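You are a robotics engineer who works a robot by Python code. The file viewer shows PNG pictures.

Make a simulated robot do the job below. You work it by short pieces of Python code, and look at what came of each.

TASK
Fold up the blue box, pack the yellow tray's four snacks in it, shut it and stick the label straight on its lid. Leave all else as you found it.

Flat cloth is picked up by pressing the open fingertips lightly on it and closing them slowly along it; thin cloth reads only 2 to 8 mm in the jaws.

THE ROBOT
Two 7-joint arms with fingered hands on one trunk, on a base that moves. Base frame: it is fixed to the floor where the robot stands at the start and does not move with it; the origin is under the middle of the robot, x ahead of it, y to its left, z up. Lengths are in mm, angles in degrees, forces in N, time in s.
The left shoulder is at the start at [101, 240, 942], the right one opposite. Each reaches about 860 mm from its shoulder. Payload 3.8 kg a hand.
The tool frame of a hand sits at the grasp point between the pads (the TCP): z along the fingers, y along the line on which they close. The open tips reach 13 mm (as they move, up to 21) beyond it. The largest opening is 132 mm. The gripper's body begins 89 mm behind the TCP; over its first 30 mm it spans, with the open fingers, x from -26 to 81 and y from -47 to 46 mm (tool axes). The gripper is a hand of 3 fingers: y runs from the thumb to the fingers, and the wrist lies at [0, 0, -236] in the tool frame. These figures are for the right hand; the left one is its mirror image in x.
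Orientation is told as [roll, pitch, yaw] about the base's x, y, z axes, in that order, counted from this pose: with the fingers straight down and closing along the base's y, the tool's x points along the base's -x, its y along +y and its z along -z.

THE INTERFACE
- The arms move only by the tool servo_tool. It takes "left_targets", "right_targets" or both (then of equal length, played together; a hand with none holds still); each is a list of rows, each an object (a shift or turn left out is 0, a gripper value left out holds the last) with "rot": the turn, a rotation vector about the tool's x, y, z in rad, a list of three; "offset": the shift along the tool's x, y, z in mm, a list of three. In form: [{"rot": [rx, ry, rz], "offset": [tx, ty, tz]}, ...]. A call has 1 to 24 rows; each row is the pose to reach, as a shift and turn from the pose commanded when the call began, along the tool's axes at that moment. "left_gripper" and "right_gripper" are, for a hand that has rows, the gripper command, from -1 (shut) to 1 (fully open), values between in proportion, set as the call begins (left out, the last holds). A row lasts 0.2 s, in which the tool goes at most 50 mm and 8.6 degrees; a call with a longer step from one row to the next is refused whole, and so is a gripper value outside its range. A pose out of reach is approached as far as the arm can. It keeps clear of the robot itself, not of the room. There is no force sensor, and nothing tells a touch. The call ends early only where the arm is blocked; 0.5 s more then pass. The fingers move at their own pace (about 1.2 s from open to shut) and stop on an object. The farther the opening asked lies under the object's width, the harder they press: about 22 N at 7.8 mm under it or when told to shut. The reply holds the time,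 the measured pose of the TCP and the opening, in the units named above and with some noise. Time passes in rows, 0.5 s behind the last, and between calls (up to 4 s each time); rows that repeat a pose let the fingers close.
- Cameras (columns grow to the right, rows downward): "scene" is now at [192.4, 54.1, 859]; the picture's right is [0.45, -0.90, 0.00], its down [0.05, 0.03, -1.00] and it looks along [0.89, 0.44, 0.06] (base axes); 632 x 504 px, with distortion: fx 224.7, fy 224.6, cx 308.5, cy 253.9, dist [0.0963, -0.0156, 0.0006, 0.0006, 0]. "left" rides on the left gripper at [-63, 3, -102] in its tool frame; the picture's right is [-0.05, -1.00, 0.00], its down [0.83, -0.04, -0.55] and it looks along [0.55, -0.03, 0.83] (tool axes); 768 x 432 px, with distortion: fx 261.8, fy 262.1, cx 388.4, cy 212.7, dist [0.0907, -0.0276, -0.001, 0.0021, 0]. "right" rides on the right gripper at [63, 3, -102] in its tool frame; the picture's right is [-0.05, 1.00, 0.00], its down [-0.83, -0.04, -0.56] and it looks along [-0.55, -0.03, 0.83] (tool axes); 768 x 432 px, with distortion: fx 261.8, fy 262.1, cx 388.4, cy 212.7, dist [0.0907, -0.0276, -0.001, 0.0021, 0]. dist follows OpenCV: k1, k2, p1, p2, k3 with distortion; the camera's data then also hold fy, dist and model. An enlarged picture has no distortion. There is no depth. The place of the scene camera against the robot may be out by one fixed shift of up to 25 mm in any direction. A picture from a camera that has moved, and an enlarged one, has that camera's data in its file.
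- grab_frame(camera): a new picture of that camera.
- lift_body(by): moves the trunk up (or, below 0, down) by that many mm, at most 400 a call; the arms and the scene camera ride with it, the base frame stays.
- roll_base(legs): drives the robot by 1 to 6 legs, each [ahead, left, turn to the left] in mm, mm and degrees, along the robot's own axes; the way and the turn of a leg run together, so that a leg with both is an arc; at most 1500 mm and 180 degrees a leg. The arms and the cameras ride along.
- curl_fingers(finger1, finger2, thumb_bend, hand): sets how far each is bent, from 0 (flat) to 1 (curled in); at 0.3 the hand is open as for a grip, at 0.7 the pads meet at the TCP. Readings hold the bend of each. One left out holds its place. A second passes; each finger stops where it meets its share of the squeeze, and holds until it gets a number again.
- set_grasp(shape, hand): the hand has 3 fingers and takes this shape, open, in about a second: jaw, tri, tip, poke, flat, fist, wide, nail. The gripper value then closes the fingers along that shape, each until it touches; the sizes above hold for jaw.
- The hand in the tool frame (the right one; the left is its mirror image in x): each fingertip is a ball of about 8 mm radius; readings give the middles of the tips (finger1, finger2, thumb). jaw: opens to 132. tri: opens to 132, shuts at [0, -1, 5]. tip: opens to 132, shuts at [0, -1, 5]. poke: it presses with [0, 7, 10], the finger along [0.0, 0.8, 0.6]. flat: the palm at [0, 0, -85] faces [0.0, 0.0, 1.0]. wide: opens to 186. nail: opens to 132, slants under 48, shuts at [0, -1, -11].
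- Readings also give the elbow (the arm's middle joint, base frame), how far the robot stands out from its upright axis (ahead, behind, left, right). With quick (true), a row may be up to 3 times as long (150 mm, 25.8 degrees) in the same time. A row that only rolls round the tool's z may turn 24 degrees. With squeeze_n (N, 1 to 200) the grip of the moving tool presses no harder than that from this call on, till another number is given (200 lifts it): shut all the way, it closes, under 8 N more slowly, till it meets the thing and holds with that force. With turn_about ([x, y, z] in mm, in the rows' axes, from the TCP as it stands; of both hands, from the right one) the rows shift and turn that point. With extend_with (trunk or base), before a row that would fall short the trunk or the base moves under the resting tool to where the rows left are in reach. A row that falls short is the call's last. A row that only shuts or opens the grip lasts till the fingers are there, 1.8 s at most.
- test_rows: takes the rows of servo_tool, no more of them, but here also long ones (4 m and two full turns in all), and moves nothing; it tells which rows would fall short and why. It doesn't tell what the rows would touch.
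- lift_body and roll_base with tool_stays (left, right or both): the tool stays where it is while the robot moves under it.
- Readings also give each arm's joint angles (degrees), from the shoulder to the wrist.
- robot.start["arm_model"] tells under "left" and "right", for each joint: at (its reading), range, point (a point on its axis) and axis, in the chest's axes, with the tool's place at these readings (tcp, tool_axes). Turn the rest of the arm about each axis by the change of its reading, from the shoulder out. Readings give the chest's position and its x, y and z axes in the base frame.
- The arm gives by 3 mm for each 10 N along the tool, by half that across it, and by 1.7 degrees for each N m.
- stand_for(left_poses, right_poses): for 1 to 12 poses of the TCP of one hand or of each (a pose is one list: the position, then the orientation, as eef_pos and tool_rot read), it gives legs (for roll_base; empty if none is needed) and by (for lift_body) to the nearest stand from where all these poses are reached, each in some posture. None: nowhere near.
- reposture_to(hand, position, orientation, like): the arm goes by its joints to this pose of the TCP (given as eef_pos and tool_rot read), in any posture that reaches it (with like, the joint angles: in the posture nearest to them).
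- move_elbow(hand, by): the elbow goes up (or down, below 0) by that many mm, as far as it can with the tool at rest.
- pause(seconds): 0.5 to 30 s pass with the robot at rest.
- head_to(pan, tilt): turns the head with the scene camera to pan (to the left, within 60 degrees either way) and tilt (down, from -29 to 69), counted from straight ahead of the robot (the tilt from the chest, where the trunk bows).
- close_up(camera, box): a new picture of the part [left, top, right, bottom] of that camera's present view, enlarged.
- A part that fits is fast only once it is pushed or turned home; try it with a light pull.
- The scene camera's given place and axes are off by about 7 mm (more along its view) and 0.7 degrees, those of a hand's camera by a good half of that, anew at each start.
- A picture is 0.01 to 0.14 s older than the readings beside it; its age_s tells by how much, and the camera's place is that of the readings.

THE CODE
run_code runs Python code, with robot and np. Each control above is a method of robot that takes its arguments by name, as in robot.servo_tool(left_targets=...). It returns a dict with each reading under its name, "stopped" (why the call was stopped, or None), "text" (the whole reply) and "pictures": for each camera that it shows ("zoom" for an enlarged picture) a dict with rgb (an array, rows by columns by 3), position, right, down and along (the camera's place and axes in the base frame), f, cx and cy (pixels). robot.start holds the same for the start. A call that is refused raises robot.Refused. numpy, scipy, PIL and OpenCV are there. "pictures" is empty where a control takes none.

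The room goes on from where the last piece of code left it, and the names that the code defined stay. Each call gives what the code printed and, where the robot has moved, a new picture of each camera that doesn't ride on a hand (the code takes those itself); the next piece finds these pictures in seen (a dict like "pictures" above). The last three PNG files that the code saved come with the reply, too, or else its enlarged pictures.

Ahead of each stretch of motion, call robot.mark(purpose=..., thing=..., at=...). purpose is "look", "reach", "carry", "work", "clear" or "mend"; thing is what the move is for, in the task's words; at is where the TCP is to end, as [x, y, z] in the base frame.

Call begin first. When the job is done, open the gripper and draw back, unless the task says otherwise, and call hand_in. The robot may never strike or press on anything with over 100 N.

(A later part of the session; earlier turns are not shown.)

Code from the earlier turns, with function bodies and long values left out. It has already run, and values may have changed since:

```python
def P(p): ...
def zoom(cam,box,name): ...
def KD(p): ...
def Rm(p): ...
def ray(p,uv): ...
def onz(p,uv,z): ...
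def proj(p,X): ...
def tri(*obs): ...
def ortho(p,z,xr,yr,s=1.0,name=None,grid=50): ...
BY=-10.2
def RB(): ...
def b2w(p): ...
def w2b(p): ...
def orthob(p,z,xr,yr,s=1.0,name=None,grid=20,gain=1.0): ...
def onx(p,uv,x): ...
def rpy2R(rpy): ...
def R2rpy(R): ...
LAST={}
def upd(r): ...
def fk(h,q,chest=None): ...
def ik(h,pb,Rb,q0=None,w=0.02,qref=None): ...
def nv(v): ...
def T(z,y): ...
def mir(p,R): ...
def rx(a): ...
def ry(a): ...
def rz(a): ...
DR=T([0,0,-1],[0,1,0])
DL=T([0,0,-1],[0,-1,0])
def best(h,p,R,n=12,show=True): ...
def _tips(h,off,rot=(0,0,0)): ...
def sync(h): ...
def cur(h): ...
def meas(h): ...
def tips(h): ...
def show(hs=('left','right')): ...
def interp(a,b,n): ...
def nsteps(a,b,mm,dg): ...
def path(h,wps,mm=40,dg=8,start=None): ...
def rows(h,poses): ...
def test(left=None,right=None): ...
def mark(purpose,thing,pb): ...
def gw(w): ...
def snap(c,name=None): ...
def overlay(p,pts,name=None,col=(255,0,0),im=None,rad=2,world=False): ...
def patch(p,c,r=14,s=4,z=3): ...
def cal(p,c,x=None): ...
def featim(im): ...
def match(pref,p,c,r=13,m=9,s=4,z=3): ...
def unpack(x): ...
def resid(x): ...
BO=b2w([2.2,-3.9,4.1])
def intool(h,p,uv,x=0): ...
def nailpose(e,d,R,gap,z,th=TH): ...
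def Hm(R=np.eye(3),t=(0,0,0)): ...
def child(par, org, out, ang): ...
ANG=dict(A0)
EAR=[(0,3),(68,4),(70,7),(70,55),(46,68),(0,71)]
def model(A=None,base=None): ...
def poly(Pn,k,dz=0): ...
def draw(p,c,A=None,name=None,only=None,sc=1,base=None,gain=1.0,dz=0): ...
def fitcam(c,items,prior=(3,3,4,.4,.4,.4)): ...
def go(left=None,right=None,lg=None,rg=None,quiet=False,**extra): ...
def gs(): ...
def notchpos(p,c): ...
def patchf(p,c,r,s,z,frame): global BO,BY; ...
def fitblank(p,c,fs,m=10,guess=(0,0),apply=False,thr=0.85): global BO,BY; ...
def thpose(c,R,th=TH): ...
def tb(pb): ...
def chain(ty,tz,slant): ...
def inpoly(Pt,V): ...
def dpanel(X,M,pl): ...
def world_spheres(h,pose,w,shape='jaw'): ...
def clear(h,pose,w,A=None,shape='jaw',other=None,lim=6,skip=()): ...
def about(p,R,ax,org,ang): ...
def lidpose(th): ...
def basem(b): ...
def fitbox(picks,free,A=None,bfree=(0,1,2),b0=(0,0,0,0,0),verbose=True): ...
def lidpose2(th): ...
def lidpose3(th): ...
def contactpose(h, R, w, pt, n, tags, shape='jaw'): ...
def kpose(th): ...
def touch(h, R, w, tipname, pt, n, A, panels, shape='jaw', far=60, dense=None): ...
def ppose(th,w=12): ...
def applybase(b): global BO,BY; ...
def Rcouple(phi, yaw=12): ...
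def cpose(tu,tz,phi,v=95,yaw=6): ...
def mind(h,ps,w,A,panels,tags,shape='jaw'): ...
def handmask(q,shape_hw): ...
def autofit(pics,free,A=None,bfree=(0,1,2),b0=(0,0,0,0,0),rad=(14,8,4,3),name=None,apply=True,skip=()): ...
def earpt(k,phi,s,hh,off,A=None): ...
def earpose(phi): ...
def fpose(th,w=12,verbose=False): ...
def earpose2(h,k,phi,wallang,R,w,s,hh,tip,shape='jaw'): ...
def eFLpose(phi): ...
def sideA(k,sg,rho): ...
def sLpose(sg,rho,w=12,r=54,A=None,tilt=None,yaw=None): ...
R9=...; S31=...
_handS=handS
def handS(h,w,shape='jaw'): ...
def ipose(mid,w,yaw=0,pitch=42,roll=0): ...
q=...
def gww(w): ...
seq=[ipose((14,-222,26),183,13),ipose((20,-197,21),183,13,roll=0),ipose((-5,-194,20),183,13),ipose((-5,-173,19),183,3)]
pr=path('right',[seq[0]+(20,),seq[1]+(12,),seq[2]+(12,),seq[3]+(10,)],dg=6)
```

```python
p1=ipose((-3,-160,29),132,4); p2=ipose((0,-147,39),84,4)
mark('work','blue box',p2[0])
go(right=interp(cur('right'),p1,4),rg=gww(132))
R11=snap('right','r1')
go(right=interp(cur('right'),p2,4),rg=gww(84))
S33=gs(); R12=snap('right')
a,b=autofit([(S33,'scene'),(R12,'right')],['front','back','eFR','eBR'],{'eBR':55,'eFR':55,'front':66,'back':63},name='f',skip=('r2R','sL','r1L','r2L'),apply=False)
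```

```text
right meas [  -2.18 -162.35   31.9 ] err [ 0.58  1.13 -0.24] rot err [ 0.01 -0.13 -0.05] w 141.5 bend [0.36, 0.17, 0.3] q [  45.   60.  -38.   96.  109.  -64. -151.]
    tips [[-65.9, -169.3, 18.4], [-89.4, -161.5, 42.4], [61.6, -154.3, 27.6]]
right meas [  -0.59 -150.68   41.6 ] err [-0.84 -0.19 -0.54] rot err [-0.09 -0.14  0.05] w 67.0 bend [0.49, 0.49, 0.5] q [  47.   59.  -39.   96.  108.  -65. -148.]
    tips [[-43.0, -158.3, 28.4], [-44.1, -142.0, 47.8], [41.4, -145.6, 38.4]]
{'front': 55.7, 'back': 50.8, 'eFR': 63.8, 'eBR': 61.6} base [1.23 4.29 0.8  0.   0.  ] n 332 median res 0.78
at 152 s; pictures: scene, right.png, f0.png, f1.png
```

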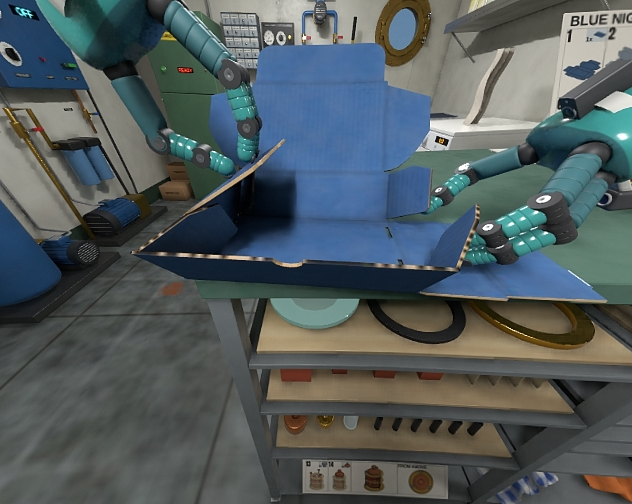

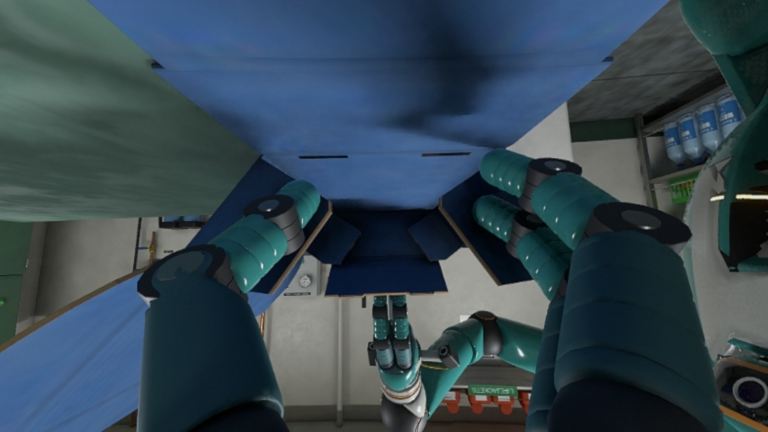

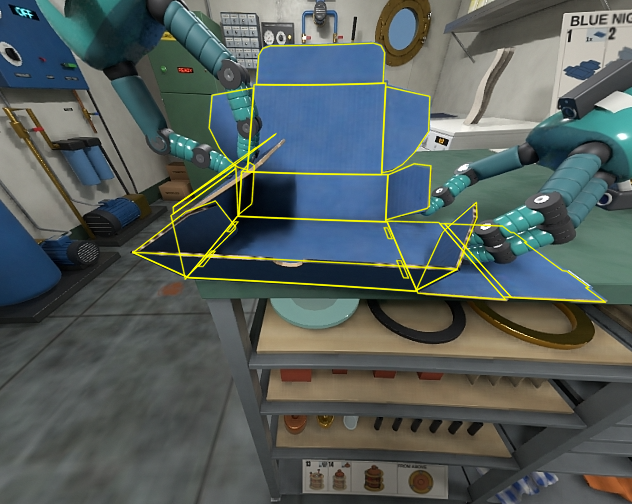

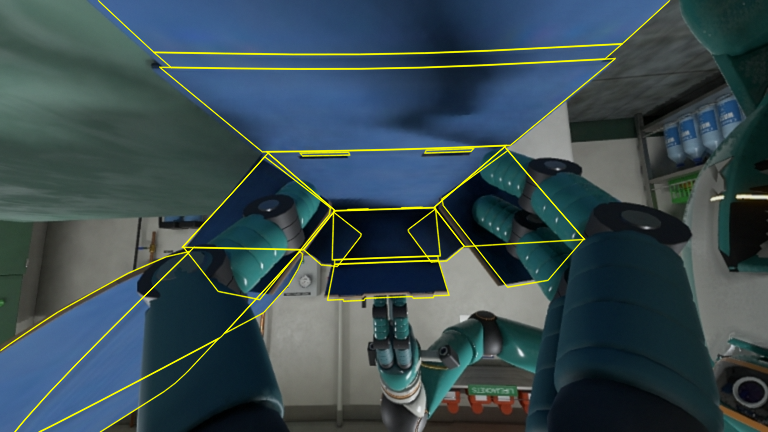

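```python
applybase(b); ANG.update(a)
p3=ipose((0,-128,46),92,4); p4=ipose((0,-86,46),92,4)
mark('work','blue box',p4[0])
go(right=path('right',[p3+(8,),p4+(10,)]),rg=0.23); show(['left'])
S34=gs(); R13=snap('right')
a,b=autofit([(S34,'scene'),(R13,'right')],['front','back','lid'],{'eBR':125,'eFR':125,'front':52,'back':48},name='f',b0=(0,4,0,0,0),skip=('r2R','sL','r1L','r2L','eBR','eFR'),apply=False)
```

```text
box in table frame [-109.94  216.1     0.  ] -4.8
right meas [  0.5  -88.61  49.5 ] err [0.26 0.88 0.36] rot err [-0.1   0.06 -0.33] w 108.3 bend [0.37, 0.38, 0.38] q [  53.   52.  -43.   96.  103.  -62. -140.]
    tips [[-61.3, -96.7, 36.3], [-62.1, -79.8, 54.7], [62.2, -81.1, 46.1]]
left meas [ -5.18  68.26 107.  ] err [3.05 0.34 0.71] rot err [ 0.15  0.02 -0.08] w 10.6 bend [0.66, 0.66, 0.67] q [ 70.  54. -51.  98.  99. -72. -35.]
    tips [[-15.4, 52.3, 109.9], [9.7, 54.6, 109.7], [-6.3, 78.4, 96.2]]
{'front': 46.9, 'back': 43.2, 'lid': -4.1} base [ 1.72 13.25  1.18  0.    0.  ] n 276 median res 0.59
at 155 s; pictures: scene, right.png, f0.png, f1.png
```

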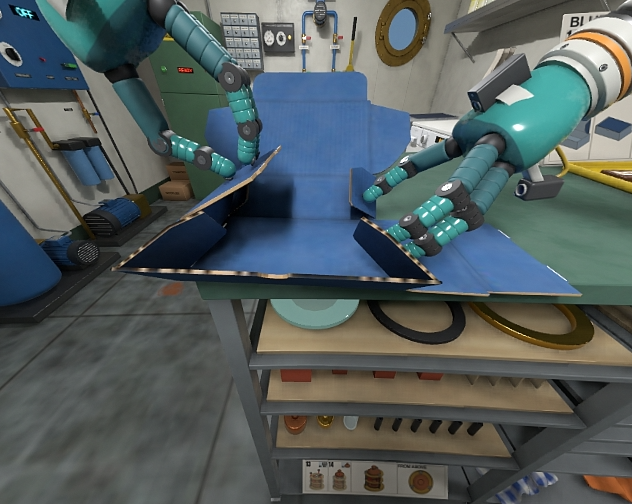

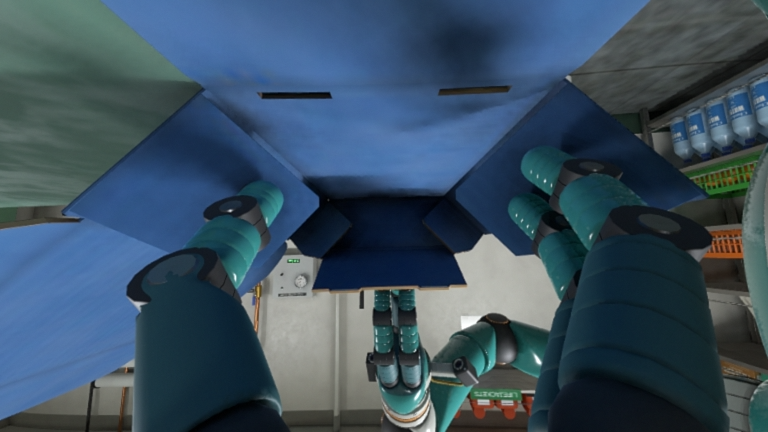

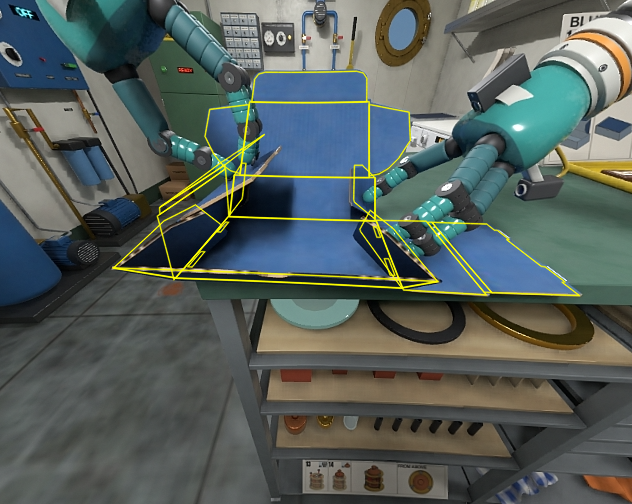

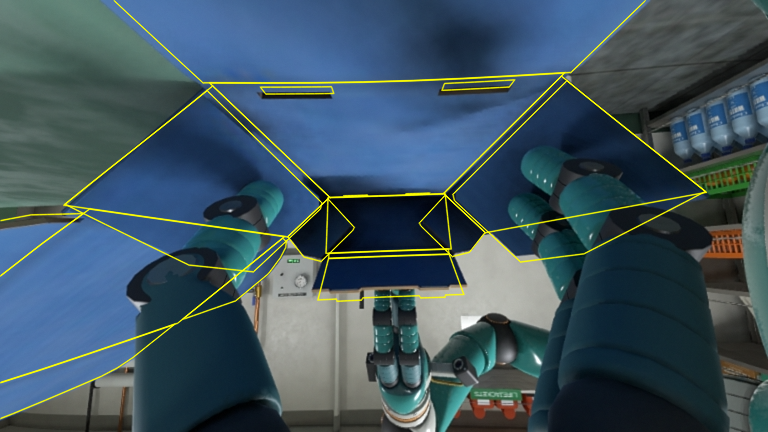

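```python
applybase(b); ANG.update(front=52,back=48,lid=-4,eBR=60,eFR=60)
pb,Rb=cur('right'); pa,Ra=cur('left'); print(pa,pb)
pr=path('right',[(pb+[0,-45,0],None,15),(pb+[0,-95,4],None,25)])
pl=[(pa,Ra)]*2
Aear={'eFL':90,'eBL':90}
way=[sLpose(100,48)[0],sLpose(92,40)[0],sLpose(80,32)[0],sLpose(68,27)[0],sLpose(55,23)[0]]
pl+=path('left',way,mm=24,dg=8.4); n1=len(pl)
RL=DL@np.eye(3); RLV=ry(-3)@DL
up=(pl[-1][0]+[0,-5,62],interp(pl[-1],(pa,RLV),4)[0][1])
pl+=path('left',[up+(32,),((0,95,175),RLV,36),((0,25,120),RLV,40),((0,15,45),RLV,38)],start=pl[-1])
for i,p in enumerate(pl[n1:]):
    c1=clear('left',p,12,{**sideA('L',58,23),'eFL':70,'eBL':70},lim=10)
    if c1: print(i,c1)
print(len(pl))
if test(pl,pr):
    mark('clear','blue box',(0,15,45))
    go(pl,pr)
    S35=gs(); R14=snap('right')
    a,b=autofit([(S35,'scene'),(R14,'right')],['front','back','lid','eBR','eFR','sL','r2L'],{**sideA('L',56,24),'eFL':70,'eBL':70},name='f',b0=(0,-8,0,0,0),rad=(20,12,6,3),apply=False)
```

```text
box in table frame [-107.11  229.15    0.  ] -3.6
[ -8.82  54.86 106.29] [  -3.6  -102.68   49.14]
0 {'r2L:f1_tip': 1, 'r2L:f2_tip': 4}
25
TEST: every row is in reach
left meas [ 1.92 15.94 45.9 ] err [1.92 0.94 0.9 ] rot err [ 0.1  -0.1   0.12] w 10.9 bend [0.66, 0.66, 0.67] q [ 84.  34. -68.  87.  80. -90. -25.]
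    tips [[-10.0, 2.2, 39.8], [15.2, 1.5, 40.4], [2.4, 31.7, 40.3]]
right meas [  -1.2  -197.57   53.6 ] err [2.4  0.11 0.46] rot err [-0.1  -0.   -0.31] w 113.8 bend [0.35, 0.35, 0.36] q [  47.   61.  -37.   94.  112.  -68. -152.]
    tips [[-66.1, -204.8, 40.8], [-67.2, -188.6, 59.3], [64.7, -191.2, 51.4]]
{'front': 51.8, 'back': 44.8, 'lid': -3.3, 'eBR': 66.0, 'eFR': 67.6, 'sL': 60.5, 'r2L': 8.0} base [ 0.68 -2.07  0.48  0.    0.  ] n 449 median res 0.84
at 162 s; pictures: scene, right.png, f0.png, f1.png
```

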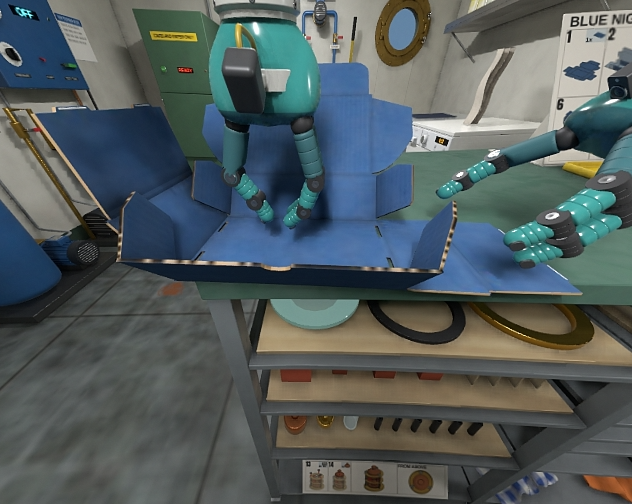

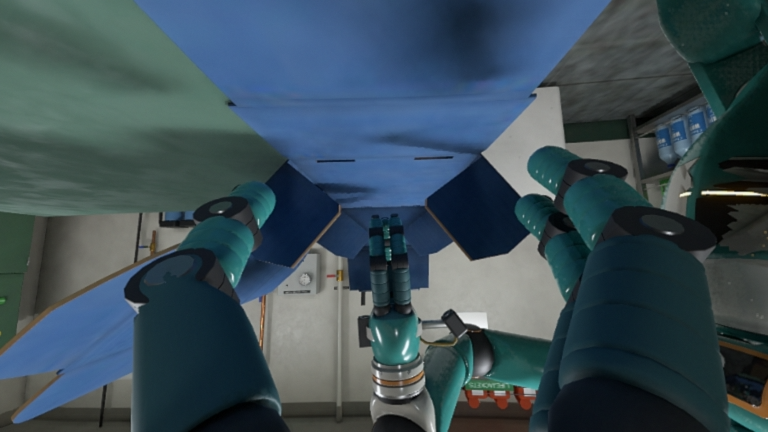

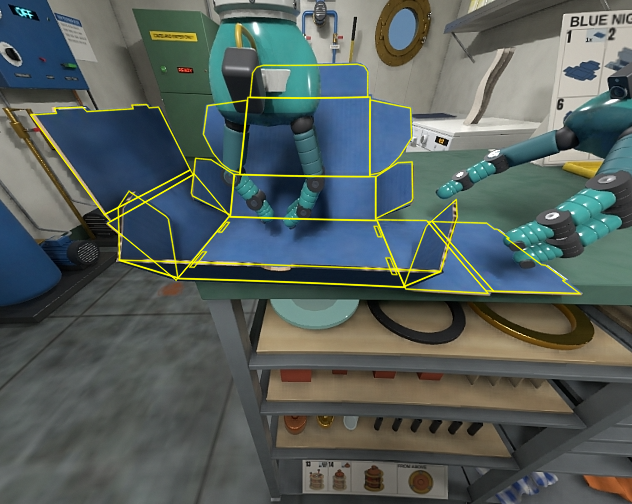

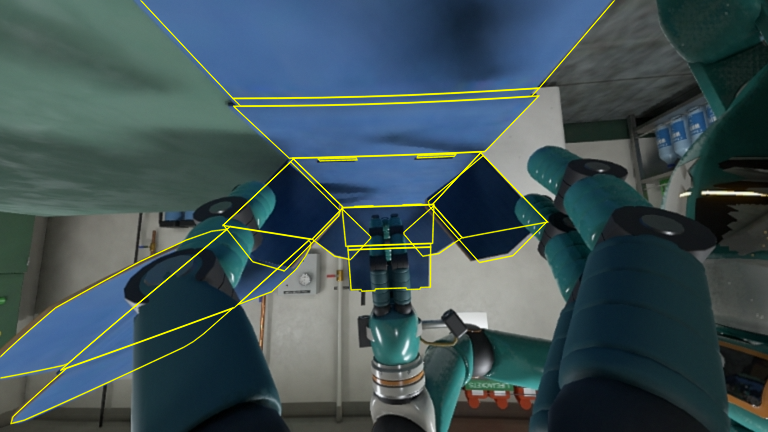

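```python
print(b, a)
applybase(b); ANG.update(a)
print(BO,BY,ANG)
show()
import inspect
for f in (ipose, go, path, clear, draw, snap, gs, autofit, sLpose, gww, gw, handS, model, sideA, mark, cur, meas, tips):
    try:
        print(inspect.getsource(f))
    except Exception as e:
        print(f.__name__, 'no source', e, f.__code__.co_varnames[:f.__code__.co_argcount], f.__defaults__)
```

```text
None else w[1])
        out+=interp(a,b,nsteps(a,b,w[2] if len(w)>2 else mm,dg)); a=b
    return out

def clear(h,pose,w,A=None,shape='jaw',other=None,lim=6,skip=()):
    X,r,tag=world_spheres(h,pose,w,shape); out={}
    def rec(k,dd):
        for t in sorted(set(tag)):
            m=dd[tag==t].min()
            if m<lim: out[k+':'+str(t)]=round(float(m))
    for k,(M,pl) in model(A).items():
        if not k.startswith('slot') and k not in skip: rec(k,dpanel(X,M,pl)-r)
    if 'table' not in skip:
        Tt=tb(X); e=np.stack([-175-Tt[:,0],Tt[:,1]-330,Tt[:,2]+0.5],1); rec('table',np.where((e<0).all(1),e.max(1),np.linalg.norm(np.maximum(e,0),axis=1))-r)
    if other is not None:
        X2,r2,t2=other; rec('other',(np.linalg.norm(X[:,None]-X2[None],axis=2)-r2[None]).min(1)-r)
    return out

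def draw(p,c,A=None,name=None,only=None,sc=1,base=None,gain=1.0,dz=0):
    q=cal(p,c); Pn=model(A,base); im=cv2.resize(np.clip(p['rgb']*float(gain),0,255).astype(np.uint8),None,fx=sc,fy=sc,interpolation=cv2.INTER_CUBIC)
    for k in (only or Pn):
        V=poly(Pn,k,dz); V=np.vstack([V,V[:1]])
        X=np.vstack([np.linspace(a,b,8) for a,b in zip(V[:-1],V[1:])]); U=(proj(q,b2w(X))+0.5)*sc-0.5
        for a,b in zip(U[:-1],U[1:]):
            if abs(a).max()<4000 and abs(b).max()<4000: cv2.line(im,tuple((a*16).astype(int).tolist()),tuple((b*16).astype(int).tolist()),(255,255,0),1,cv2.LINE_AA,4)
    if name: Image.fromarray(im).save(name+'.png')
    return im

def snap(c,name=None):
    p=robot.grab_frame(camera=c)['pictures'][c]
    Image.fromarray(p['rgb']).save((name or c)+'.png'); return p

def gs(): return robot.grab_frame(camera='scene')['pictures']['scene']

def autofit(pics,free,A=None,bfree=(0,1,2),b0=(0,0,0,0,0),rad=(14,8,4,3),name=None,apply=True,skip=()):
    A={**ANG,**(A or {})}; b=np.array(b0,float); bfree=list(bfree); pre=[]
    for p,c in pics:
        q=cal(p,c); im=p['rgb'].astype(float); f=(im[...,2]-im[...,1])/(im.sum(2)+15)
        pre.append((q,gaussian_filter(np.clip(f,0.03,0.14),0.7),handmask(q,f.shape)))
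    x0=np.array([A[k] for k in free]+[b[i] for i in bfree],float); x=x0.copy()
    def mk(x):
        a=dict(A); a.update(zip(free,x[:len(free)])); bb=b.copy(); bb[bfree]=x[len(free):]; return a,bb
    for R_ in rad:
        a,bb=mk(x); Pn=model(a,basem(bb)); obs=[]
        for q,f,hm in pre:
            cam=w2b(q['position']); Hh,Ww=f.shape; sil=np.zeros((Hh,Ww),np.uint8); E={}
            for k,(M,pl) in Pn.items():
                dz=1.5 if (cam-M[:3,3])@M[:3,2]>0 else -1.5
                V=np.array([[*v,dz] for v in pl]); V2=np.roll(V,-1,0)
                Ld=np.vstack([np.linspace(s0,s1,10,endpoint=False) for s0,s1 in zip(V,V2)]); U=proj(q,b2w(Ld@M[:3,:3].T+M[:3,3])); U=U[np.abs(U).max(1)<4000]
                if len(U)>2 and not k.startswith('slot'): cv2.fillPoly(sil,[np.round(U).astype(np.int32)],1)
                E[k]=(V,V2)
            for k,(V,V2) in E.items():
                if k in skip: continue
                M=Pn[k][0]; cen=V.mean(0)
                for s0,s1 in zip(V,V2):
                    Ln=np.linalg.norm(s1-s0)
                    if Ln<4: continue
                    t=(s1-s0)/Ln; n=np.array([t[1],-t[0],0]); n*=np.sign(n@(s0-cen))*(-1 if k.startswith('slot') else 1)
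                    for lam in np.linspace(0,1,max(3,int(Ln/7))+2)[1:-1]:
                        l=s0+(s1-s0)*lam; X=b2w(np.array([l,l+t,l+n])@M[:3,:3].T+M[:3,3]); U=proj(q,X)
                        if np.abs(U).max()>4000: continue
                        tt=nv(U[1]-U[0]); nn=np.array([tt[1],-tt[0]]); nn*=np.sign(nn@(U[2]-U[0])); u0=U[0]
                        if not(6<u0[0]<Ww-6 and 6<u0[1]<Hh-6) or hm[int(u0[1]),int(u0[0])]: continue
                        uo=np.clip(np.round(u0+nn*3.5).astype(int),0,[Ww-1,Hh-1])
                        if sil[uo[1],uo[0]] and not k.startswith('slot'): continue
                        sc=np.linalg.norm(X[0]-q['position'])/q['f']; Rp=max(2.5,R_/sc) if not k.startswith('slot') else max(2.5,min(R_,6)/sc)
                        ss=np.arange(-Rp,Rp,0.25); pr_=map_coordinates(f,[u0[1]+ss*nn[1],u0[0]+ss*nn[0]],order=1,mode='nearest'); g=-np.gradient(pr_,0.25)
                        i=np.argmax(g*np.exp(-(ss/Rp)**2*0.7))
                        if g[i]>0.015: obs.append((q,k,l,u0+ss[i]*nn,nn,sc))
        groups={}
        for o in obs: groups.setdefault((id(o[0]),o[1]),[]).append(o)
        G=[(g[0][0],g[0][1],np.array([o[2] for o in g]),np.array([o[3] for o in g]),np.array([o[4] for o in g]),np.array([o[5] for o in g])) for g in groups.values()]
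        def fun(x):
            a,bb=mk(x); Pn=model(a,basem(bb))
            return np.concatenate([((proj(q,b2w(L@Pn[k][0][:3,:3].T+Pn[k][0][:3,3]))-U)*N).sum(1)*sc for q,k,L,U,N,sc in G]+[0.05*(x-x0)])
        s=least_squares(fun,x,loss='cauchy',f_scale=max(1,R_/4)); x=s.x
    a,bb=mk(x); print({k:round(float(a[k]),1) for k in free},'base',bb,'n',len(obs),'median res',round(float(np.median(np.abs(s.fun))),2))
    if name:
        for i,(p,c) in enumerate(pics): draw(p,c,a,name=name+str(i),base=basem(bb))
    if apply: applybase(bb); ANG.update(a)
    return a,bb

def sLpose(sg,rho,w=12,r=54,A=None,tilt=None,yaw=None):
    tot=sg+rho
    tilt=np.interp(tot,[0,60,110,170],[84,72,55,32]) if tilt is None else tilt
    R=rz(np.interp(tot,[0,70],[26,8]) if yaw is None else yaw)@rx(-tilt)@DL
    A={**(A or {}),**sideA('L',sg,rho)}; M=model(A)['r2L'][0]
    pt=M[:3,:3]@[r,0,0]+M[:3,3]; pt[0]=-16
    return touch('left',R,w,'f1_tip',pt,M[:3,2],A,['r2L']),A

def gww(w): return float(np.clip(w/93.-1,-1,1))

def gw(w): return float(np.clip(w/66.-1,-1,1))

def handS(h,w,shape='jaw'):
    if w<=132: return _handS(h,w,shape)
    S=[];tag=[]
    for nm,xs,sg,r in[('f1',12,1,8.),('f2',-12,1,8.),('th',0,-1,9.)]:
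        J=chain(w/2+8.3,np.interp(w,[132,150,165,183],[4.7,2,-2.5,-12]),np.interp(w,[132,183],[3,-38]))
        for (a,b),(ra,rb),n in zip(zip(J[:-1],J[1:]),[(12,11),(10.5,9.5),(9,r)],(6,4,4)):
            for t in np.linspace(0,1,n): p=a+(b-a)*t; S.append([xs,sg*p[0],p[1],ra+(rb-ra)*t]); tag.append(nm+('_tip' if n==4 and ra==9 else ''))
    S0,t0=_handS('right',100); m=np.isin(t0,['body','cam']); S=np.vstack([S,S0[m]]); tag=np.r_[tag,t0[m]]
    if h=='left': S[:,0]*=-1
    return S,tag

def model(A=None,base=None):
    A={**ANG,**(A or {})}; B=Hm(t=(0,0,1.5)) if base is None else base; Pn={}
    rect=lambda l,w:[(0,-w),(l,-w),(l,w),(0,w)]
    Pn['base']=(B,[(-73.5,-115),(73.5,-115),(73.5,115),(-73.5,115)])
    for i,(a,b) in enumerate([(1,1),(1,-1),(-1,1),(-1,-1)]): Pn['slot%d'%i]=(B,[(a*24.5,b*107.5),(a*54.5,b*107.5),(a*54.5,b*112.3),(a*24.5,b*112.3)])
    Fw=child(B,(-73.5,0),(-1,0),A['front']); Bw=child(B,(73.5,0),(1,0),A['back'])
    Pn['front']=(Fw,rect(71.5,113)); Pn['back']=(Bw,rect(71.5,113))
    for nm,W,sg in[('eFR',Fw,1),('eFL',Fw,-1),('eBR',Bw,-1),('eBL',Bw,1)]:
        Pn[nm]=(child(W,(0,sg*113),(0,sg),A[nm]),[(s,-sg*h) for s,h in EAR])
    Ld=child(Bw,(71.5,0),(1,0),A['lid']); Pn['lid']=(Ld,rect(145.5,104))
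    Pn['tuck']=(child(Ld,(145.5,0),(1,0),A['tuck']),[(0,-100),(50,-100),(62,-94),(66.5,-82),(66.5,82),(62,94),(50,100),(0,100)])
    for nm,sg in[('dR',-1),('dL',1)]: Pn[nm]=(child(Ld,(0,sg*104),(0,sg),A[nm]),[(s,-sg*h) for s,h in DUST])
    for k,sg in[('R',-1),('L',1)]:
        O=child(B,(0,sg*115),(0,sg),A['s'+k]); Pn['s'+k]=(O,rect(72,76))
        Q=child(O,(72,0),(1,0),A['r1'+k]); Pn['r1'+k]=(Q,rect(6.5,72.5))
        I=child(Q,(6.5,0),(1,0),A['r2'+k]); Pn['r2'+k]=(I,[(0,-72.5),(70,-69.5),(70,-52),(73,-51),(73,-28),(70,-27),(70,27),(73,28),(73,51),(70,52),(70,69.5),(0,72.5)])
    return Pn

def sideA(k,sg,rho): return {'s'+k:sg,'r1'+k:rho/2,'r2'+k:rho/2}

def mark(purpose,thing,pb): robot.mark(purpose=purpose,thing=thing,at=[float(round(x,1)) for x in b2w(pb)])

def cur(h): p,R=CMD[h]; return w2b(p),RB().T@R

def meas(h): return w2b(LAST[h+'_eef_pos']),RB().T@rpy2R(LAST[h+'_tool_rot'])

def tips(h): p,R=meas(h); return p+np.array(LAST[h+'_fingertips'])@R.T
at 162 s; pictures: none, as the robot has not moved
```

```python
print(BO,BY,ANG)
show()
ps=gs(); pl_=snap('left'); pr_=snap('right')
draw(ps,'scene',name='s',sc=2); draw(pl_,'left',name='l',sc=1.5); draw(pr_,'right',name='r',sc=1.5);
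```

```text
[632.3 592.1 879.1] -13.331664483280665 {'front': np.float64(51.78078596024028), 'back': np.float64(44.84179493117569), 'lid': np.float64(-3.3007759834077897), 'tuck': np.float64(-0.6243257700054422), 'dR': np.float64(3.432278962252247), 'dL': np.float64(7.686801540601715), 'eFR': np.float64(67.63681430692425), 'eFL': 70, 'eBR': np.float64(65.97340207722182), 'eBL': 70, 'sR': 0, 'sL': np.float64(60.52396727696894), 'r1R': 0, 'r2R': 0, 'r1L': 12.0, 'r2L': np.float64(8.023672328897204)}
left meas [ 1.39 18.   45.9 ] err [1.92 0.93 0.9 ] rot err [ 0.1  -0.1   0.12] w 10.9 bend [0.66, 0.66, 0.67] q [ 84.  34. -68.  87.  80. -90. -25.]
    tips [[-10.7, 4.4, 39.8], [14.5, 3.4, 40.4], [2.0, 33.7, 40.3]]
right meas [  -3.52 -195.48   53.6 ] err [2.4  0.09 0.46] rot err [-0.1  -0.   -0.31] w 113.8 bend [0.35, 0.35, 0.36] q [  47.   61.  -37.   94.  112.  -68. -152.]
    tips [[-68.5, -202.2, 40.8], [-69.4, -185.9, 59.3], [62.4, -189.7, 51.4]]
at 162 s; pictures: s.png, l.png, r.png
```

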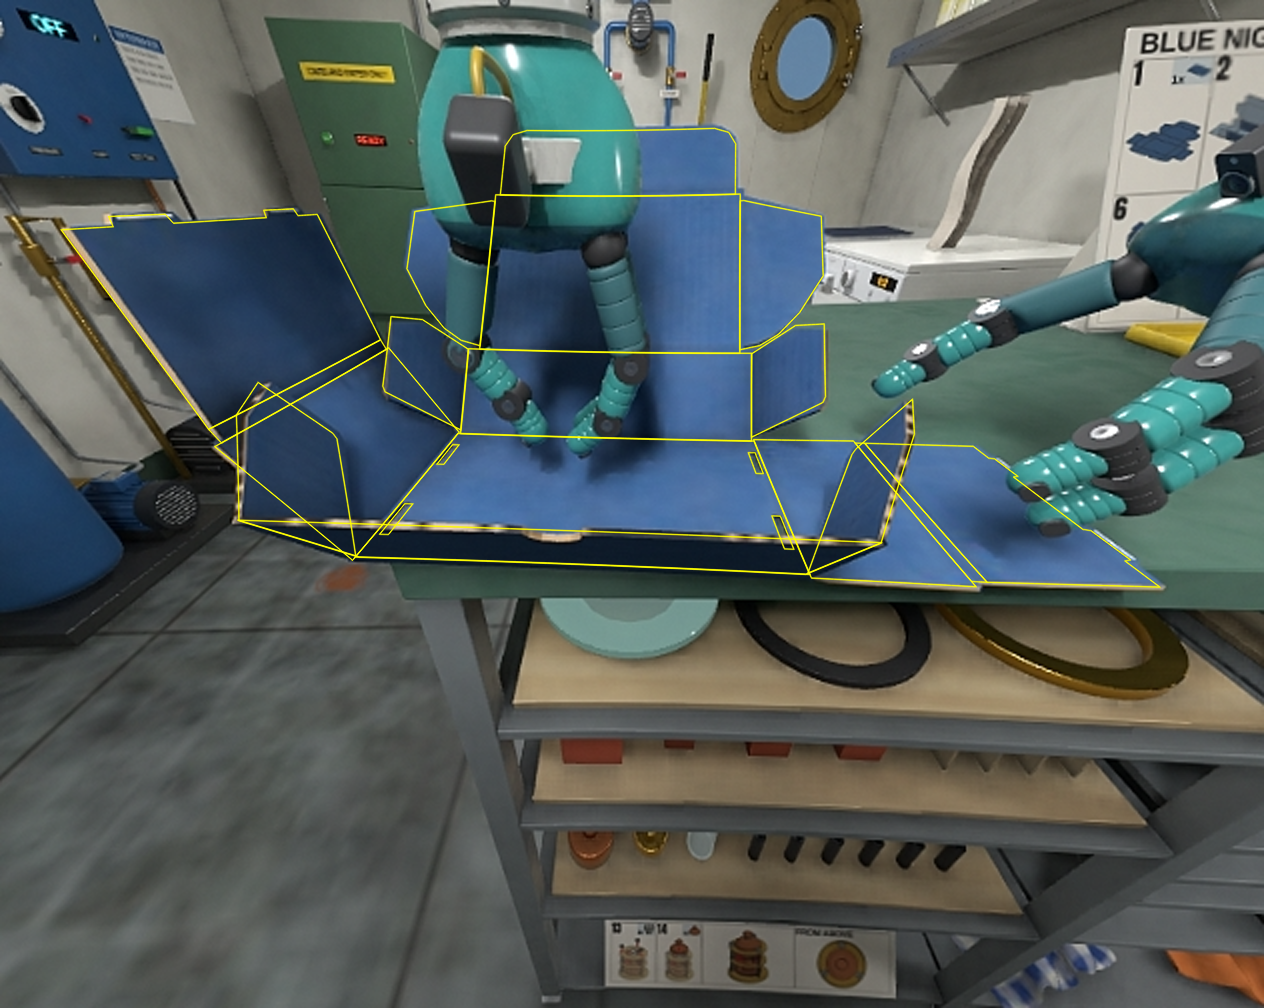

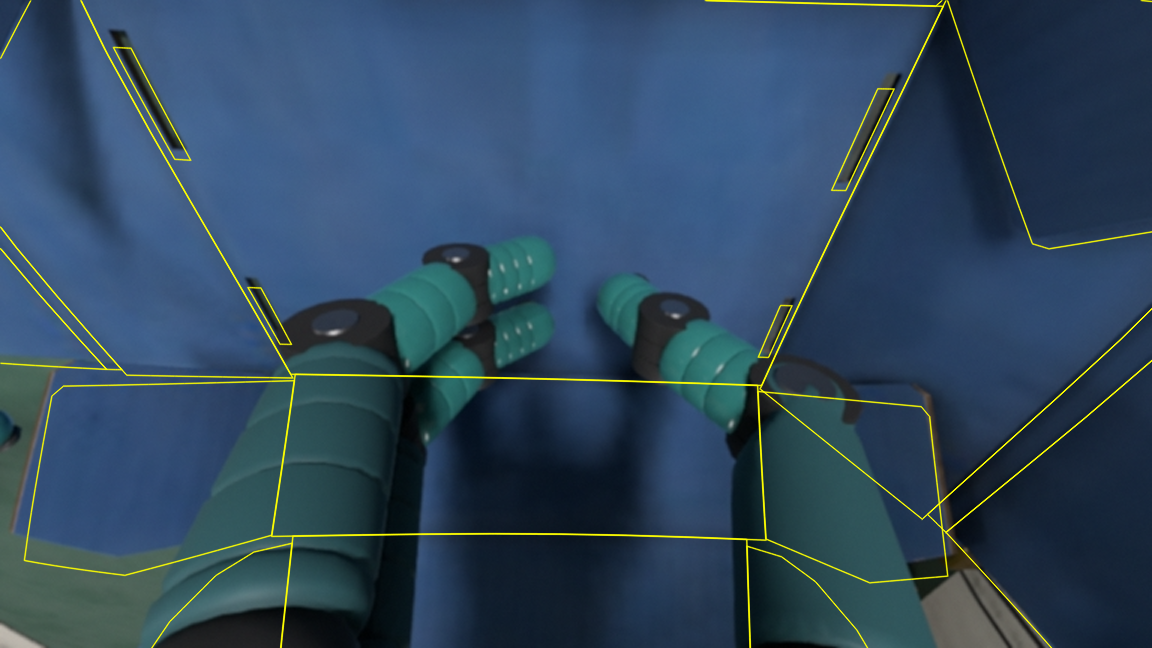

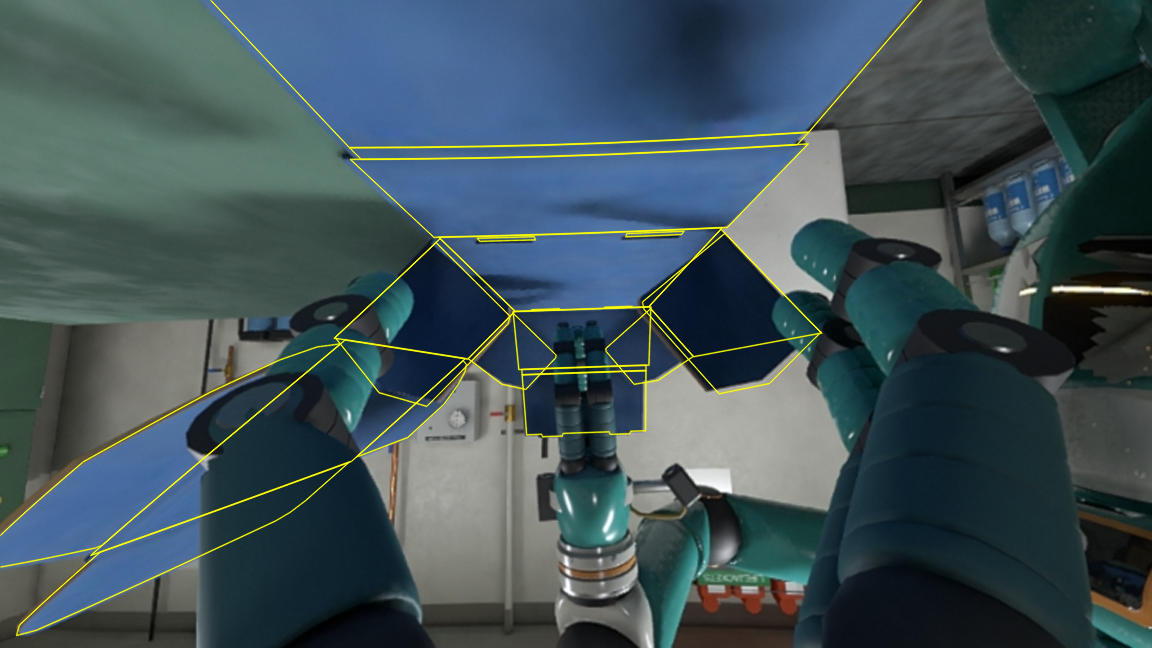

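```python
print(EAR)
def thp(th,yaw,pitch=42,w=185,roll=0):
    R=rz(yaw)@rx(90-pitch)@rz(90)@DR@rz(roll)
    S,tag=handS('right',w,'jaw'); c=S[tag=='th_tip'][-1,:3]
    return (np.array(th,float)-R@c,R)
def tipsof(h,pose,w,shape='jaw'):
    S,tag=handS(h,w,shape); return {t:(pose[0]+pose[1]@S[tag==t][-1,:3]).round(1).tolist() for t in ('f1_tip','f2_tip','th_tip')}
for yaw in (25,-25):
    P=thp((120,-135,26),yaw); print(yaw,P[0].round(),tipsof('right',P,185),clear('right',P,185))
LP=(np.array([0,-20,10.]),RLV)
oth=world_spheres('left',LP,11,'jaw')
print(clear('left',LP,11,{'front':90,'back':90}))
print(test(left=path('left',[((0,-20,25),RLV),LP])))
```

```text
[(0, 3), (68, 4), (70, 7), (70, 55), (46, 68), (0, 71)]
25 [  25. -170.   18.] {'f1_tip': [-59.3, -227.5, 17.1], 'f2_tip': [-66.1, -212.9, 34.9], 'th_tip': [120.0, -135.0, 26.0]} {}
-25 [ 32. -84.  18.] {'f1_tip': [-66.1, -57.1, 17.1], 'f2_tip': [-59.3, -42.5, 34.9], 'th_tip': [120.0, -135.0, 26.0]} {'front:f1_tip': 6, 'eFR:f1': -2, 'eBR:th': 0}
{'base:f1_tip': -6, 'base:f2_tip': -5, 'base:th_tip': -7, 'table:f1_tip': -3, 'table:f2_tip': -2, 'table:th_tip': -3}
TEST: every row is in reach
True
at 162 s; pictures: scene
```

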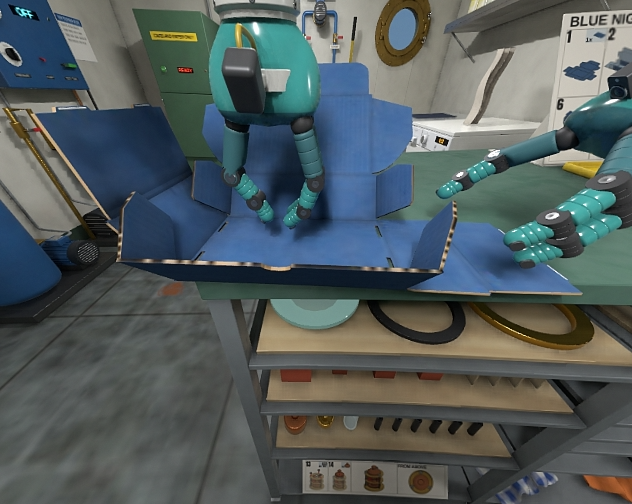

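```python
def mind(X,r,A,ks):
    Pn=model(A); return min((dpanel(X,*Pn[k])-r).min() for k in ks)
def simpush(poses,ws,A,shape='jaw',other=None):
    A=dict(A)
    for P,w in zip(poses,ws):
        X,r,tag=world_spheres('right',P,w,shape)
        for key,ks in(('back',['back']),('front',['front'])):
            n=0
            while mind(X,r,A,ks)<0 and A[key]<110: A[key]+=0.5
        Pn=model(A); c={}
        for k in('back','front'):
            d=dpanel(X,*Pn[k])-r; i=d.argmin()
            if d[i]<1.5: c[k]=(str(tag[i]),X[i].round().tolist())
        print(P[0].round(),w,'F',round(A['front']),'B',round(A['back']),c,{k:v for k,v in clear('right',P,w,A,other=other,lim=5,skip=('front','back')).items()})
    return A
W=[thp((124,-135,26),25),thp((122,-98,26),25),thp((100,-96,28),25),thp((85,-95,28),22),thp((85,-95,24),10),thp((85,-95,24),0)]
ps_=[W[0]]+path('right',W[1:],mm=12,dg=4,start=W[0])
A1=simpush(ps_,[185]*len(ps_),ANG,other=oth)
ws=[180,175,170,165,160,155,151]
A2=simpush([thp((85,-95,24+(185-w)*0.3),0,w=w) for w in ws],ws,A1,other=oth)
for w in ws: print(w,tipsof('right',thp((85,-95,24+(185-w)*0.3),0,w=w),w))
```

```text
[  29. -170.   18.] 185 F 52 B 45 {} {}
[  28. -160.   18.] 185 F 52 B 45 {} {}
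[  28. -151.   18.] 185 F 52 B 45 {} {}
[  27. -142.   18.] 185 F 52 B 45 {'back': ('th_tip', [118.0, -118.0, 33.0])} {'eBR:th': 1, 'eBR:th_tip': 0}
[  27. -133.   18.] 185 F 52 B 52 {'back': ('th', [115.0, -115.0, 37.0])} {'eBR:th': 0, 'eBR:th_tip': 1}
[  16. -132.   19.] 185 F 52 B 63 {'back': ('th', [104.0, -114.0, 38.0])} {'eBR:th': 0, 'eBR:th_tip': 2}
[   5. -131.   20.] 185 F 52 B 77 {'back': ('th', [90.0, -121.0, 45.0])} {'eBR:th': 0, 'eBR:th_tip': 2}
[  -3. -128.   20.] 185 F 52 B 89 {'back': ('th', [82.0, -121.0, 45.0])} {'eBR:th': 0, 'eBR:th_tip': 2}
[ -12. -124.   20.] 185 F 52 B 101 {'back': ('th', [78.0, -111.0, 39.0])} {'eBR:th': 0, 'eBR:th_tip': 2}
[ -13. -118.   19.] 185 F 52 B 104 {'back': ('th', [73.0, -119.0, 44.0])} {'eBR:th': 0, 'eBR:th_tip': 3}
[ -14. -111.   17.] 185 F 52 B 107 {'back': ('th', [71.0, -118.0, 42.0])} {'eBR:th': 0, 'eBR:th_tip': 4}
[ -16. -104.   16.] 185 F 52 B 110 {'back': ('th', [69.0, -117.0, 41.0])} {'eFR:f2': 4, 'eFR:f2_tip': 4, 'eBR:th': 0, 'eBR:th_tip': 4}
[-16. -98.  16.] 185 F 64 B 110 {'back': ('th', [68.0, -116.0, 41.0]), 'front': ('f2', [-102.0, -121.0, 44.0])} {'eFR:f2': 0, 'eFR:f2_tip': 0, 'eBR:th': -1, 'eBR:th_tip': 4}
[-16. -92.  16.] 185 F 78 B 110 {'back': ('th', [67.0, -115.0, 41.0]), 'front': ('f2', [-89.0, -123.0, 56.0])} {'eFR:f2': -1, 'eBR:th': -3, 'eBR:th_tip': 3}
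[-16. -86.  16.] 185 F 90 B 110 {'back': ('th', [66.0, -114.0, 41.0]), 'front': ('f2', [-77.0, -124.0, 66.0])} {'eFR:f2': -1, 'eBR:th': -4, 'eBR:th_tip': 3}
[-13. -87.  19.] 180 F 91 B 110 {'back': ('th', [67.0, -115.0, 43.0]), 'front': ('f2', [-82.0, -121.0, 65.0])} {'eFR:f2': 0, 'eBR:th': -2, 'eBR:th_tip': 4, 'dR:body': 4}
[-11. -89.  22.] 175 F 95 B 110 {'back': ('th', [68.0, -115.0, 45.0]), 'front': ('f2', [-78.0, -121.0, 66.0])} {'eFR:f2': 0, 'eBR:th': 0, 'dR:body': 2, 'dR:th': 5}
[ -8. -91.  25.] 170 F 100 B 110 {'back': ('th', [69.0, -115.0, 47.0]), 'front': ('f2', [-72.0, -121.0, 68.0])} {'eFR:f2': 0, 'eBR:th': 0, 'dR:body': 0, 'dR:th': 3}
[ -6. -93.  28.] 165 F 101 B 110 {'front': ('f2', [-69.0, -122.0, 70.0])} {'eFR:f2': 0, 'eBR:th': 2, 'dR:body': -2, 'dR:th': 2}
[ -3. -94.  31.] 160 F 102 B 110 {'front': ('f2', [-66.0, -123.0, 73.0])} {'eFR:f2': 0, 'eBR:th': 4, 'dR:body': -4, 'dR:th': 1}
[ -1. -95.  33.] 155 F 104 B 110 {'front': ('f2', [-69.0, -116.0, 68.0])} {'eFR:f2': 0, 'dR:body': -6, 'dR:th': 1}
[  1. -96.  35.] 151 F 106 B 110 {'front': ('f2', [-66.0, -117.0, 70.0])} {'eFR:f2': 1, 'dR:body': -7, 'dR:th': 0}
180 {'f1_tip': [-111.6, -103.0, 16.6], 'f2_tip': [-111.6, -87.0, 34.4], 'th_tip': [85.0, -95.0, 25.5]}
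175 {'f1_tip': [-106.6, -103.0, 18.1], 'f2_tip': [-106.6, -87.0, 35.9], 'th_tip': [85.0, -95.0, 27.0]}
170 {'f1_tip': [-101.6, -103.0, 19.6], 'f2_tip': [-101.6, -87.0, 37.4], 'th_tip': [85.0, -95.0, 28.5]}
165 {'f1_tip': [-96.6, -103.0, 21.1], 'f2_tip': [-96.6, -87.0, 38.9], 'th_tip': [85.0, -95.0, 30.0]}
160 {'f1_tip': [-91.6, -103.0, 22.6], 'f2_tip': [-91.6, -87.0, 40.4], 'th_tip': [85.0, -95.0, 31.5]}
155 {'f1_tip': [-86.6, -103.0, 24.1], 'f2_tip': [-86.6, -87.0, 41.9], 'th_tip': [85.0, -95.0, 33.0]}
151 {'f1_tip': [-82.6, -103.0, 25.3], 'f2_tip': [-82.6, -87.0, 43.1], 'th_tip': [85.0, -95.0, 34.2]}
at 162 s; pictures: none, as the robot has not moved
```

```python
for w in (185,175,165,155,150,140,133):
    print(w,np.round(chain(w/2+8.3,np.interp(w,[132,150,165,183],[4.7,2,-2.5,-12]),np.interp(w,[132,183],[3,-38])),1).tolist())
print(tb(np.array([[-73.5,-115,0],[-76,-187,0],[-73.5,115,0]])))
```

```text
185 [[29.0, -89.0], [68.7, -55.4], [87.9, -28.5], [100.8, -12.0]]
175 [[29.0, -89.0], [66.9, -53.4], [84.8, -25.7], [95.8, -7.8]]
165 [[29.0, -89.0], [62.9, -49.6], [82.4, -21.8], [90.8, -2.5]]
155 [[29.0, -89.0], [61.5, -48.4], [80.2, -19.7], [85.8, 0.5]]
150 [[29.0, -89.0], [60.8, -47.8], [79.1, -18.6], [83.3, 2.0]]
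140 [[29.0, -89.0], [59.6, -47.0], [77.0, -17.5], [78.3, 3.5]]
133 [[29.0, -89.0], [58.8, -46.4], [75.6, -16.4], [74.8, 4.6]]
[[-186.24  116.24    0.  ]
 [-192.67   44.48    0.  ]
 [-173.67  345.89    0.  ]]
at 162 s; pictures: none, as the robot has not moved
```

```python
def tippose(h,R,w,tip,pt,shape='jaw'):
    S,tag=handS(h,w,shape)
    c=(S[tag=='f1_tip'][-1,:3]+S[tag=='f2_tip'][-1,:3])/2 if tip=='f' else S[tag==tip][-1,:3]
    return (np.array(pt,float)-R@c,R)
RLF=ry(13)@rz(90)@DL
LF=tippose('left',RLF,132,'f',(7,15,10.5))
print(LF[0].round(1),tipsof('left',LF,132),clear('left',LF,132))
Lup=(LF[0]+[0,0,45],RLF)
pl=path('left',[((-25,15,78),rz(35)@DL),Lup,LF],mm=25)
ws=np.interp(range(len(pl)),[0,9],[11,132])
for P,w in zip(pl,ws): print(P[0].round(),round(w),clear('left',P,w,lim=8))
R0=thp((128,-140,28),30)
pr=path('right',[R0],mm=15,dg=4)
for P,w in zip(pr,np.interp(range(len(pr)),[0,5],[114,185])): print(P[0].round(),round(w),clear('right',P,w,lim=8,other=world_spheres('left',LF,132,'jaw')))
test(left=pl,right=pr)
```

```text
[-64.   15.   31.7] {'f1_tip': [7.0, 3.0, 10.5], 'f2_tip': [7.0, 27.0, 10.5], 'th_tip': [-138.2, 15.0, 44.0]} {'base:f1_tip': 0, 'base:f2_tip': 0, 'table:f1_tip': 3, 'table:f2_tip': 3}
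[-5. 17. 52.] 11 {}
[-10.  16.  58.] 24 {}
[-15.  16.  65.] 38 {}
[-20.  15.  71.] 51 {}
[-25.  15.  78.] 65 {}
[-30.  15.  78.] 78 {}
[-35.  15.  78.] 92 {}
[-40.  15.  78.] 105 {}
[-45.  15.  77.] 119 {}
[-49.  15.  77.] 132 {}
[-54.  15.  77.] 132 {}
[-59.  15.  77.] 132 {}
[-64.  15.  77.] 132 {}
[-64.  15.  54.] 132 {}
[-64.  15.  32.] 132 {'base:f1_tip': 0, 'base:f2_tip': 0, 'front:th': 8, 'front:th_tip': 8, 'table:f1_tip': 3, 'table:f2_tip': 3}
[   0. -194.   48.] 114 {}
[   6. -192.   44.] 128 {}
[  12. -190.   39.] 142 {}
[  18. -188.   34.] 157 {}
[  24. -186.   29.] 171 {}
[  30. -185.   25.] 185 {}
[  36. -183.   20.] 185 {}
TEST: right hand would fall short: row 5, 6, 7, 8, 9, 10, 11, 12, 13, 14, 15 (row 5: joint 7 at its end (1 is at the shoulder); short by 3.0 mm and 1.0 degrees; another posture of the arm reaches the last pose; with extend_with the robot looks for a place from which the rows are in reach)
at 162 s; pictures: scene
```

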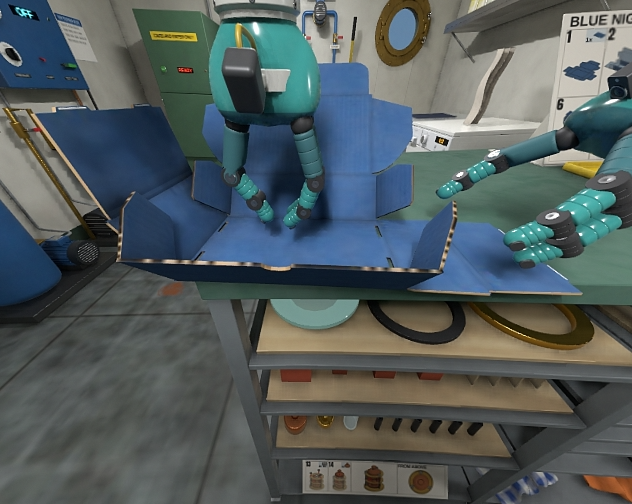

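```python
def tq(left=None,right=None):
    kw={}
    n=max(len(x) for x in (left,right) if x)
    for h,ps in(('left',left),('right',right)):
        if ps:
            ps=list(ps)+[ps[-1]]*(n-len(ps))
            if n>24: ps=[ps[int(round(i))] for i in np.linspace(0,n-1,24)]
            kw[h+'_targets']=rows(h,ps)
    t=robot.test_rows(**kw)['text']; return t.split('\n')[0][:170]
for yaw,roll,pitch in [(15,0,42),(20,0,42),(20,8,42),(20,-8,42),(25,8,42),(25,-8,42),(20,0,37),(20,0,50)]:
    R0=thp((128,-135,28),yaw,pitch,roll=roll); R1=thp((124,-100,28),yaw,pitch,roll=roll)
    print(yaw,roll,pitch,tipsof('right',R1,185)['f1_tip'],clear('right',R0,185),tq(right=path('right',[R0,R1],mm=15,dg=4)))
```

```text
15 0 42 [-68.7, -159.9, 19.1] {} every row is in reach
20 0 42 [-62.7, -176.5, 19.1] {} every row is in reach
20 8 42 [-68.9, -158.7, 40.0] {} every row is in reach
20 -8 42 [-52.9, -192.8, -1.7] {'r2R:f1': -2, 'r2R:f1_tip': -8, 'r2R:f2_tip': 5, 'table:f1': 2, 'table:f1_tip': -9} right hand would fall short: row 5, 6, 7, 8, 9 (row 5: joint 7 at its end (1 is at the shoulder); short by 8.0 mm and 3.0 degrees; another posture of the arm reaches the 
25 8 42 [-63.0, -175.3, 40.0] {} every row is in reach
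25 -8 42 [-44.1, -207.9, -1.7] {'r2R:f1': -2, 'r2R:f1_tip': -8, 'r2R:f2_tip': 5, 'table:f1': 2, 'table:f1_tip': -9} right hand would fall short: row 6, 7, 8, 9, 10, 11 (row 6: joint 7 at its end (1 is at the shoulder); short by 9.0 mm and 4.0 degrees; another posture of the arm reaches
20 0 37 [-63.0, -175.7, 18.4] {} right hand would fall short: row 5 (row 5: joint 7 at its end (1 is at the shoulder); short by 6.0 mm and 2.0 degrees; another posture of the arm reaches the last pose; w
20 0 50 [-62.3, -177.6, 20.3] {} every row is in reach
at 162 s; pictures: scene
```

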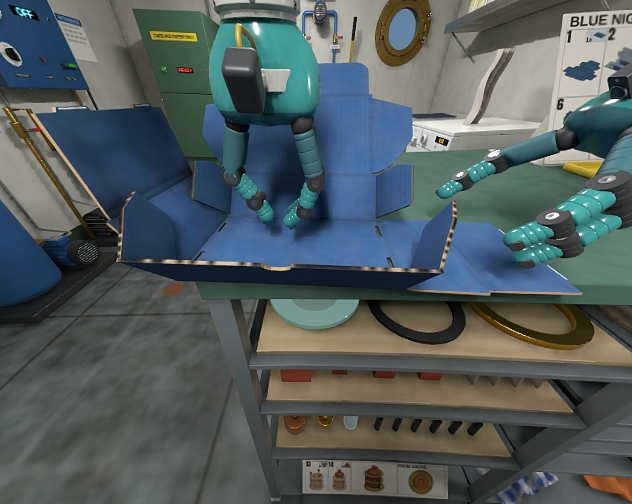

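```python
R0=thp((130,-133,28),22,42,roll=8)
LFp=(LF[0]+[0,0,-6],RLF)
pl=path('left',[((-35,15,72),rz(55)@ry(5)@DL),((-64,15,70),RLF),((-64,15,38),RLF,18),(LFp[0],RLF,7)],mm=25)
for P,w in zip(pl,np.interp(range(len(pl)),[0,9],[11,132])): 
    c=clear('left',P,w,lim=6)
    if c: print(P[0].round(),round(w),c)
pr=path('right',[R0],mm=10,dg=3)
print(len(pl),len(pr),tq(left=pl,right=pr),tipsof('right',R0,185),clear('right',R0,185))
mark('reach','blue box: base and front wall',LFp[0])
go(left=pl,right=pr,lg=1,rg=1)
ps=gs(); pl_=snap('left'); pr_=snap('right')
draw(ps,'scene',name='s',sc=2); draw(pl_,'left',name='l',sc=1.5); draw(pr_,'right',name='r',sc=1.5);
```

```text
[-64.  15.  38.] 132 {'base:f1_tip': 6, 'base:f2_tip': 6}
[-64.  15.  32.] 132 {'base:f1_tip': 0, 'base:f2_tip': 0, 'table:f1_tip': 3, 'table:f2_tip': 3}
[-64.  15.  26.] 132 {'base:f1_tip': -7, 'base:f2_tip': -7, 'front:th': 3, 'table:f1_tip': -3, 'table:f2_tip': -3}
17 7 every row is in reach {'f1_tip': [-60.7, -198.4, 40.0], 'f2_tip': [-63.6, -182.4, 57.7], 'th_tip': [130.0, -133.0, 28.0]} {}
left meas [-62.95  14.98  31.1 ] err [ 1.1  -0.02  5.37] rot err [-0.1  -1.6   0.23] w 129.8 bend [0.31, 0.3, 0.31] q [ 80.  32. -65.  87.  89. -97.  67.]
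    tips [[8.0, 3.4, 11.7], [8.1, 27.0, 10.8], [-136.9, 15.1, 42.7]]
right meas [  31.23 -153.03   30.4 ] err [0.64 0.39 0.  ] rot err [-0.01  0.15 -0.25] w 185.7 bend [0.02, 0.02, 0.0] q [  62.   44.  -44.   64.  113.  -86. -167.]
    tips [[-61.3, -198.3, 40.9], [-64.3, -183.1, 58.3], [133.6, -135.7, 29.8]]
at 166 s; pictures: scene, s.png, l.png, r.png
```

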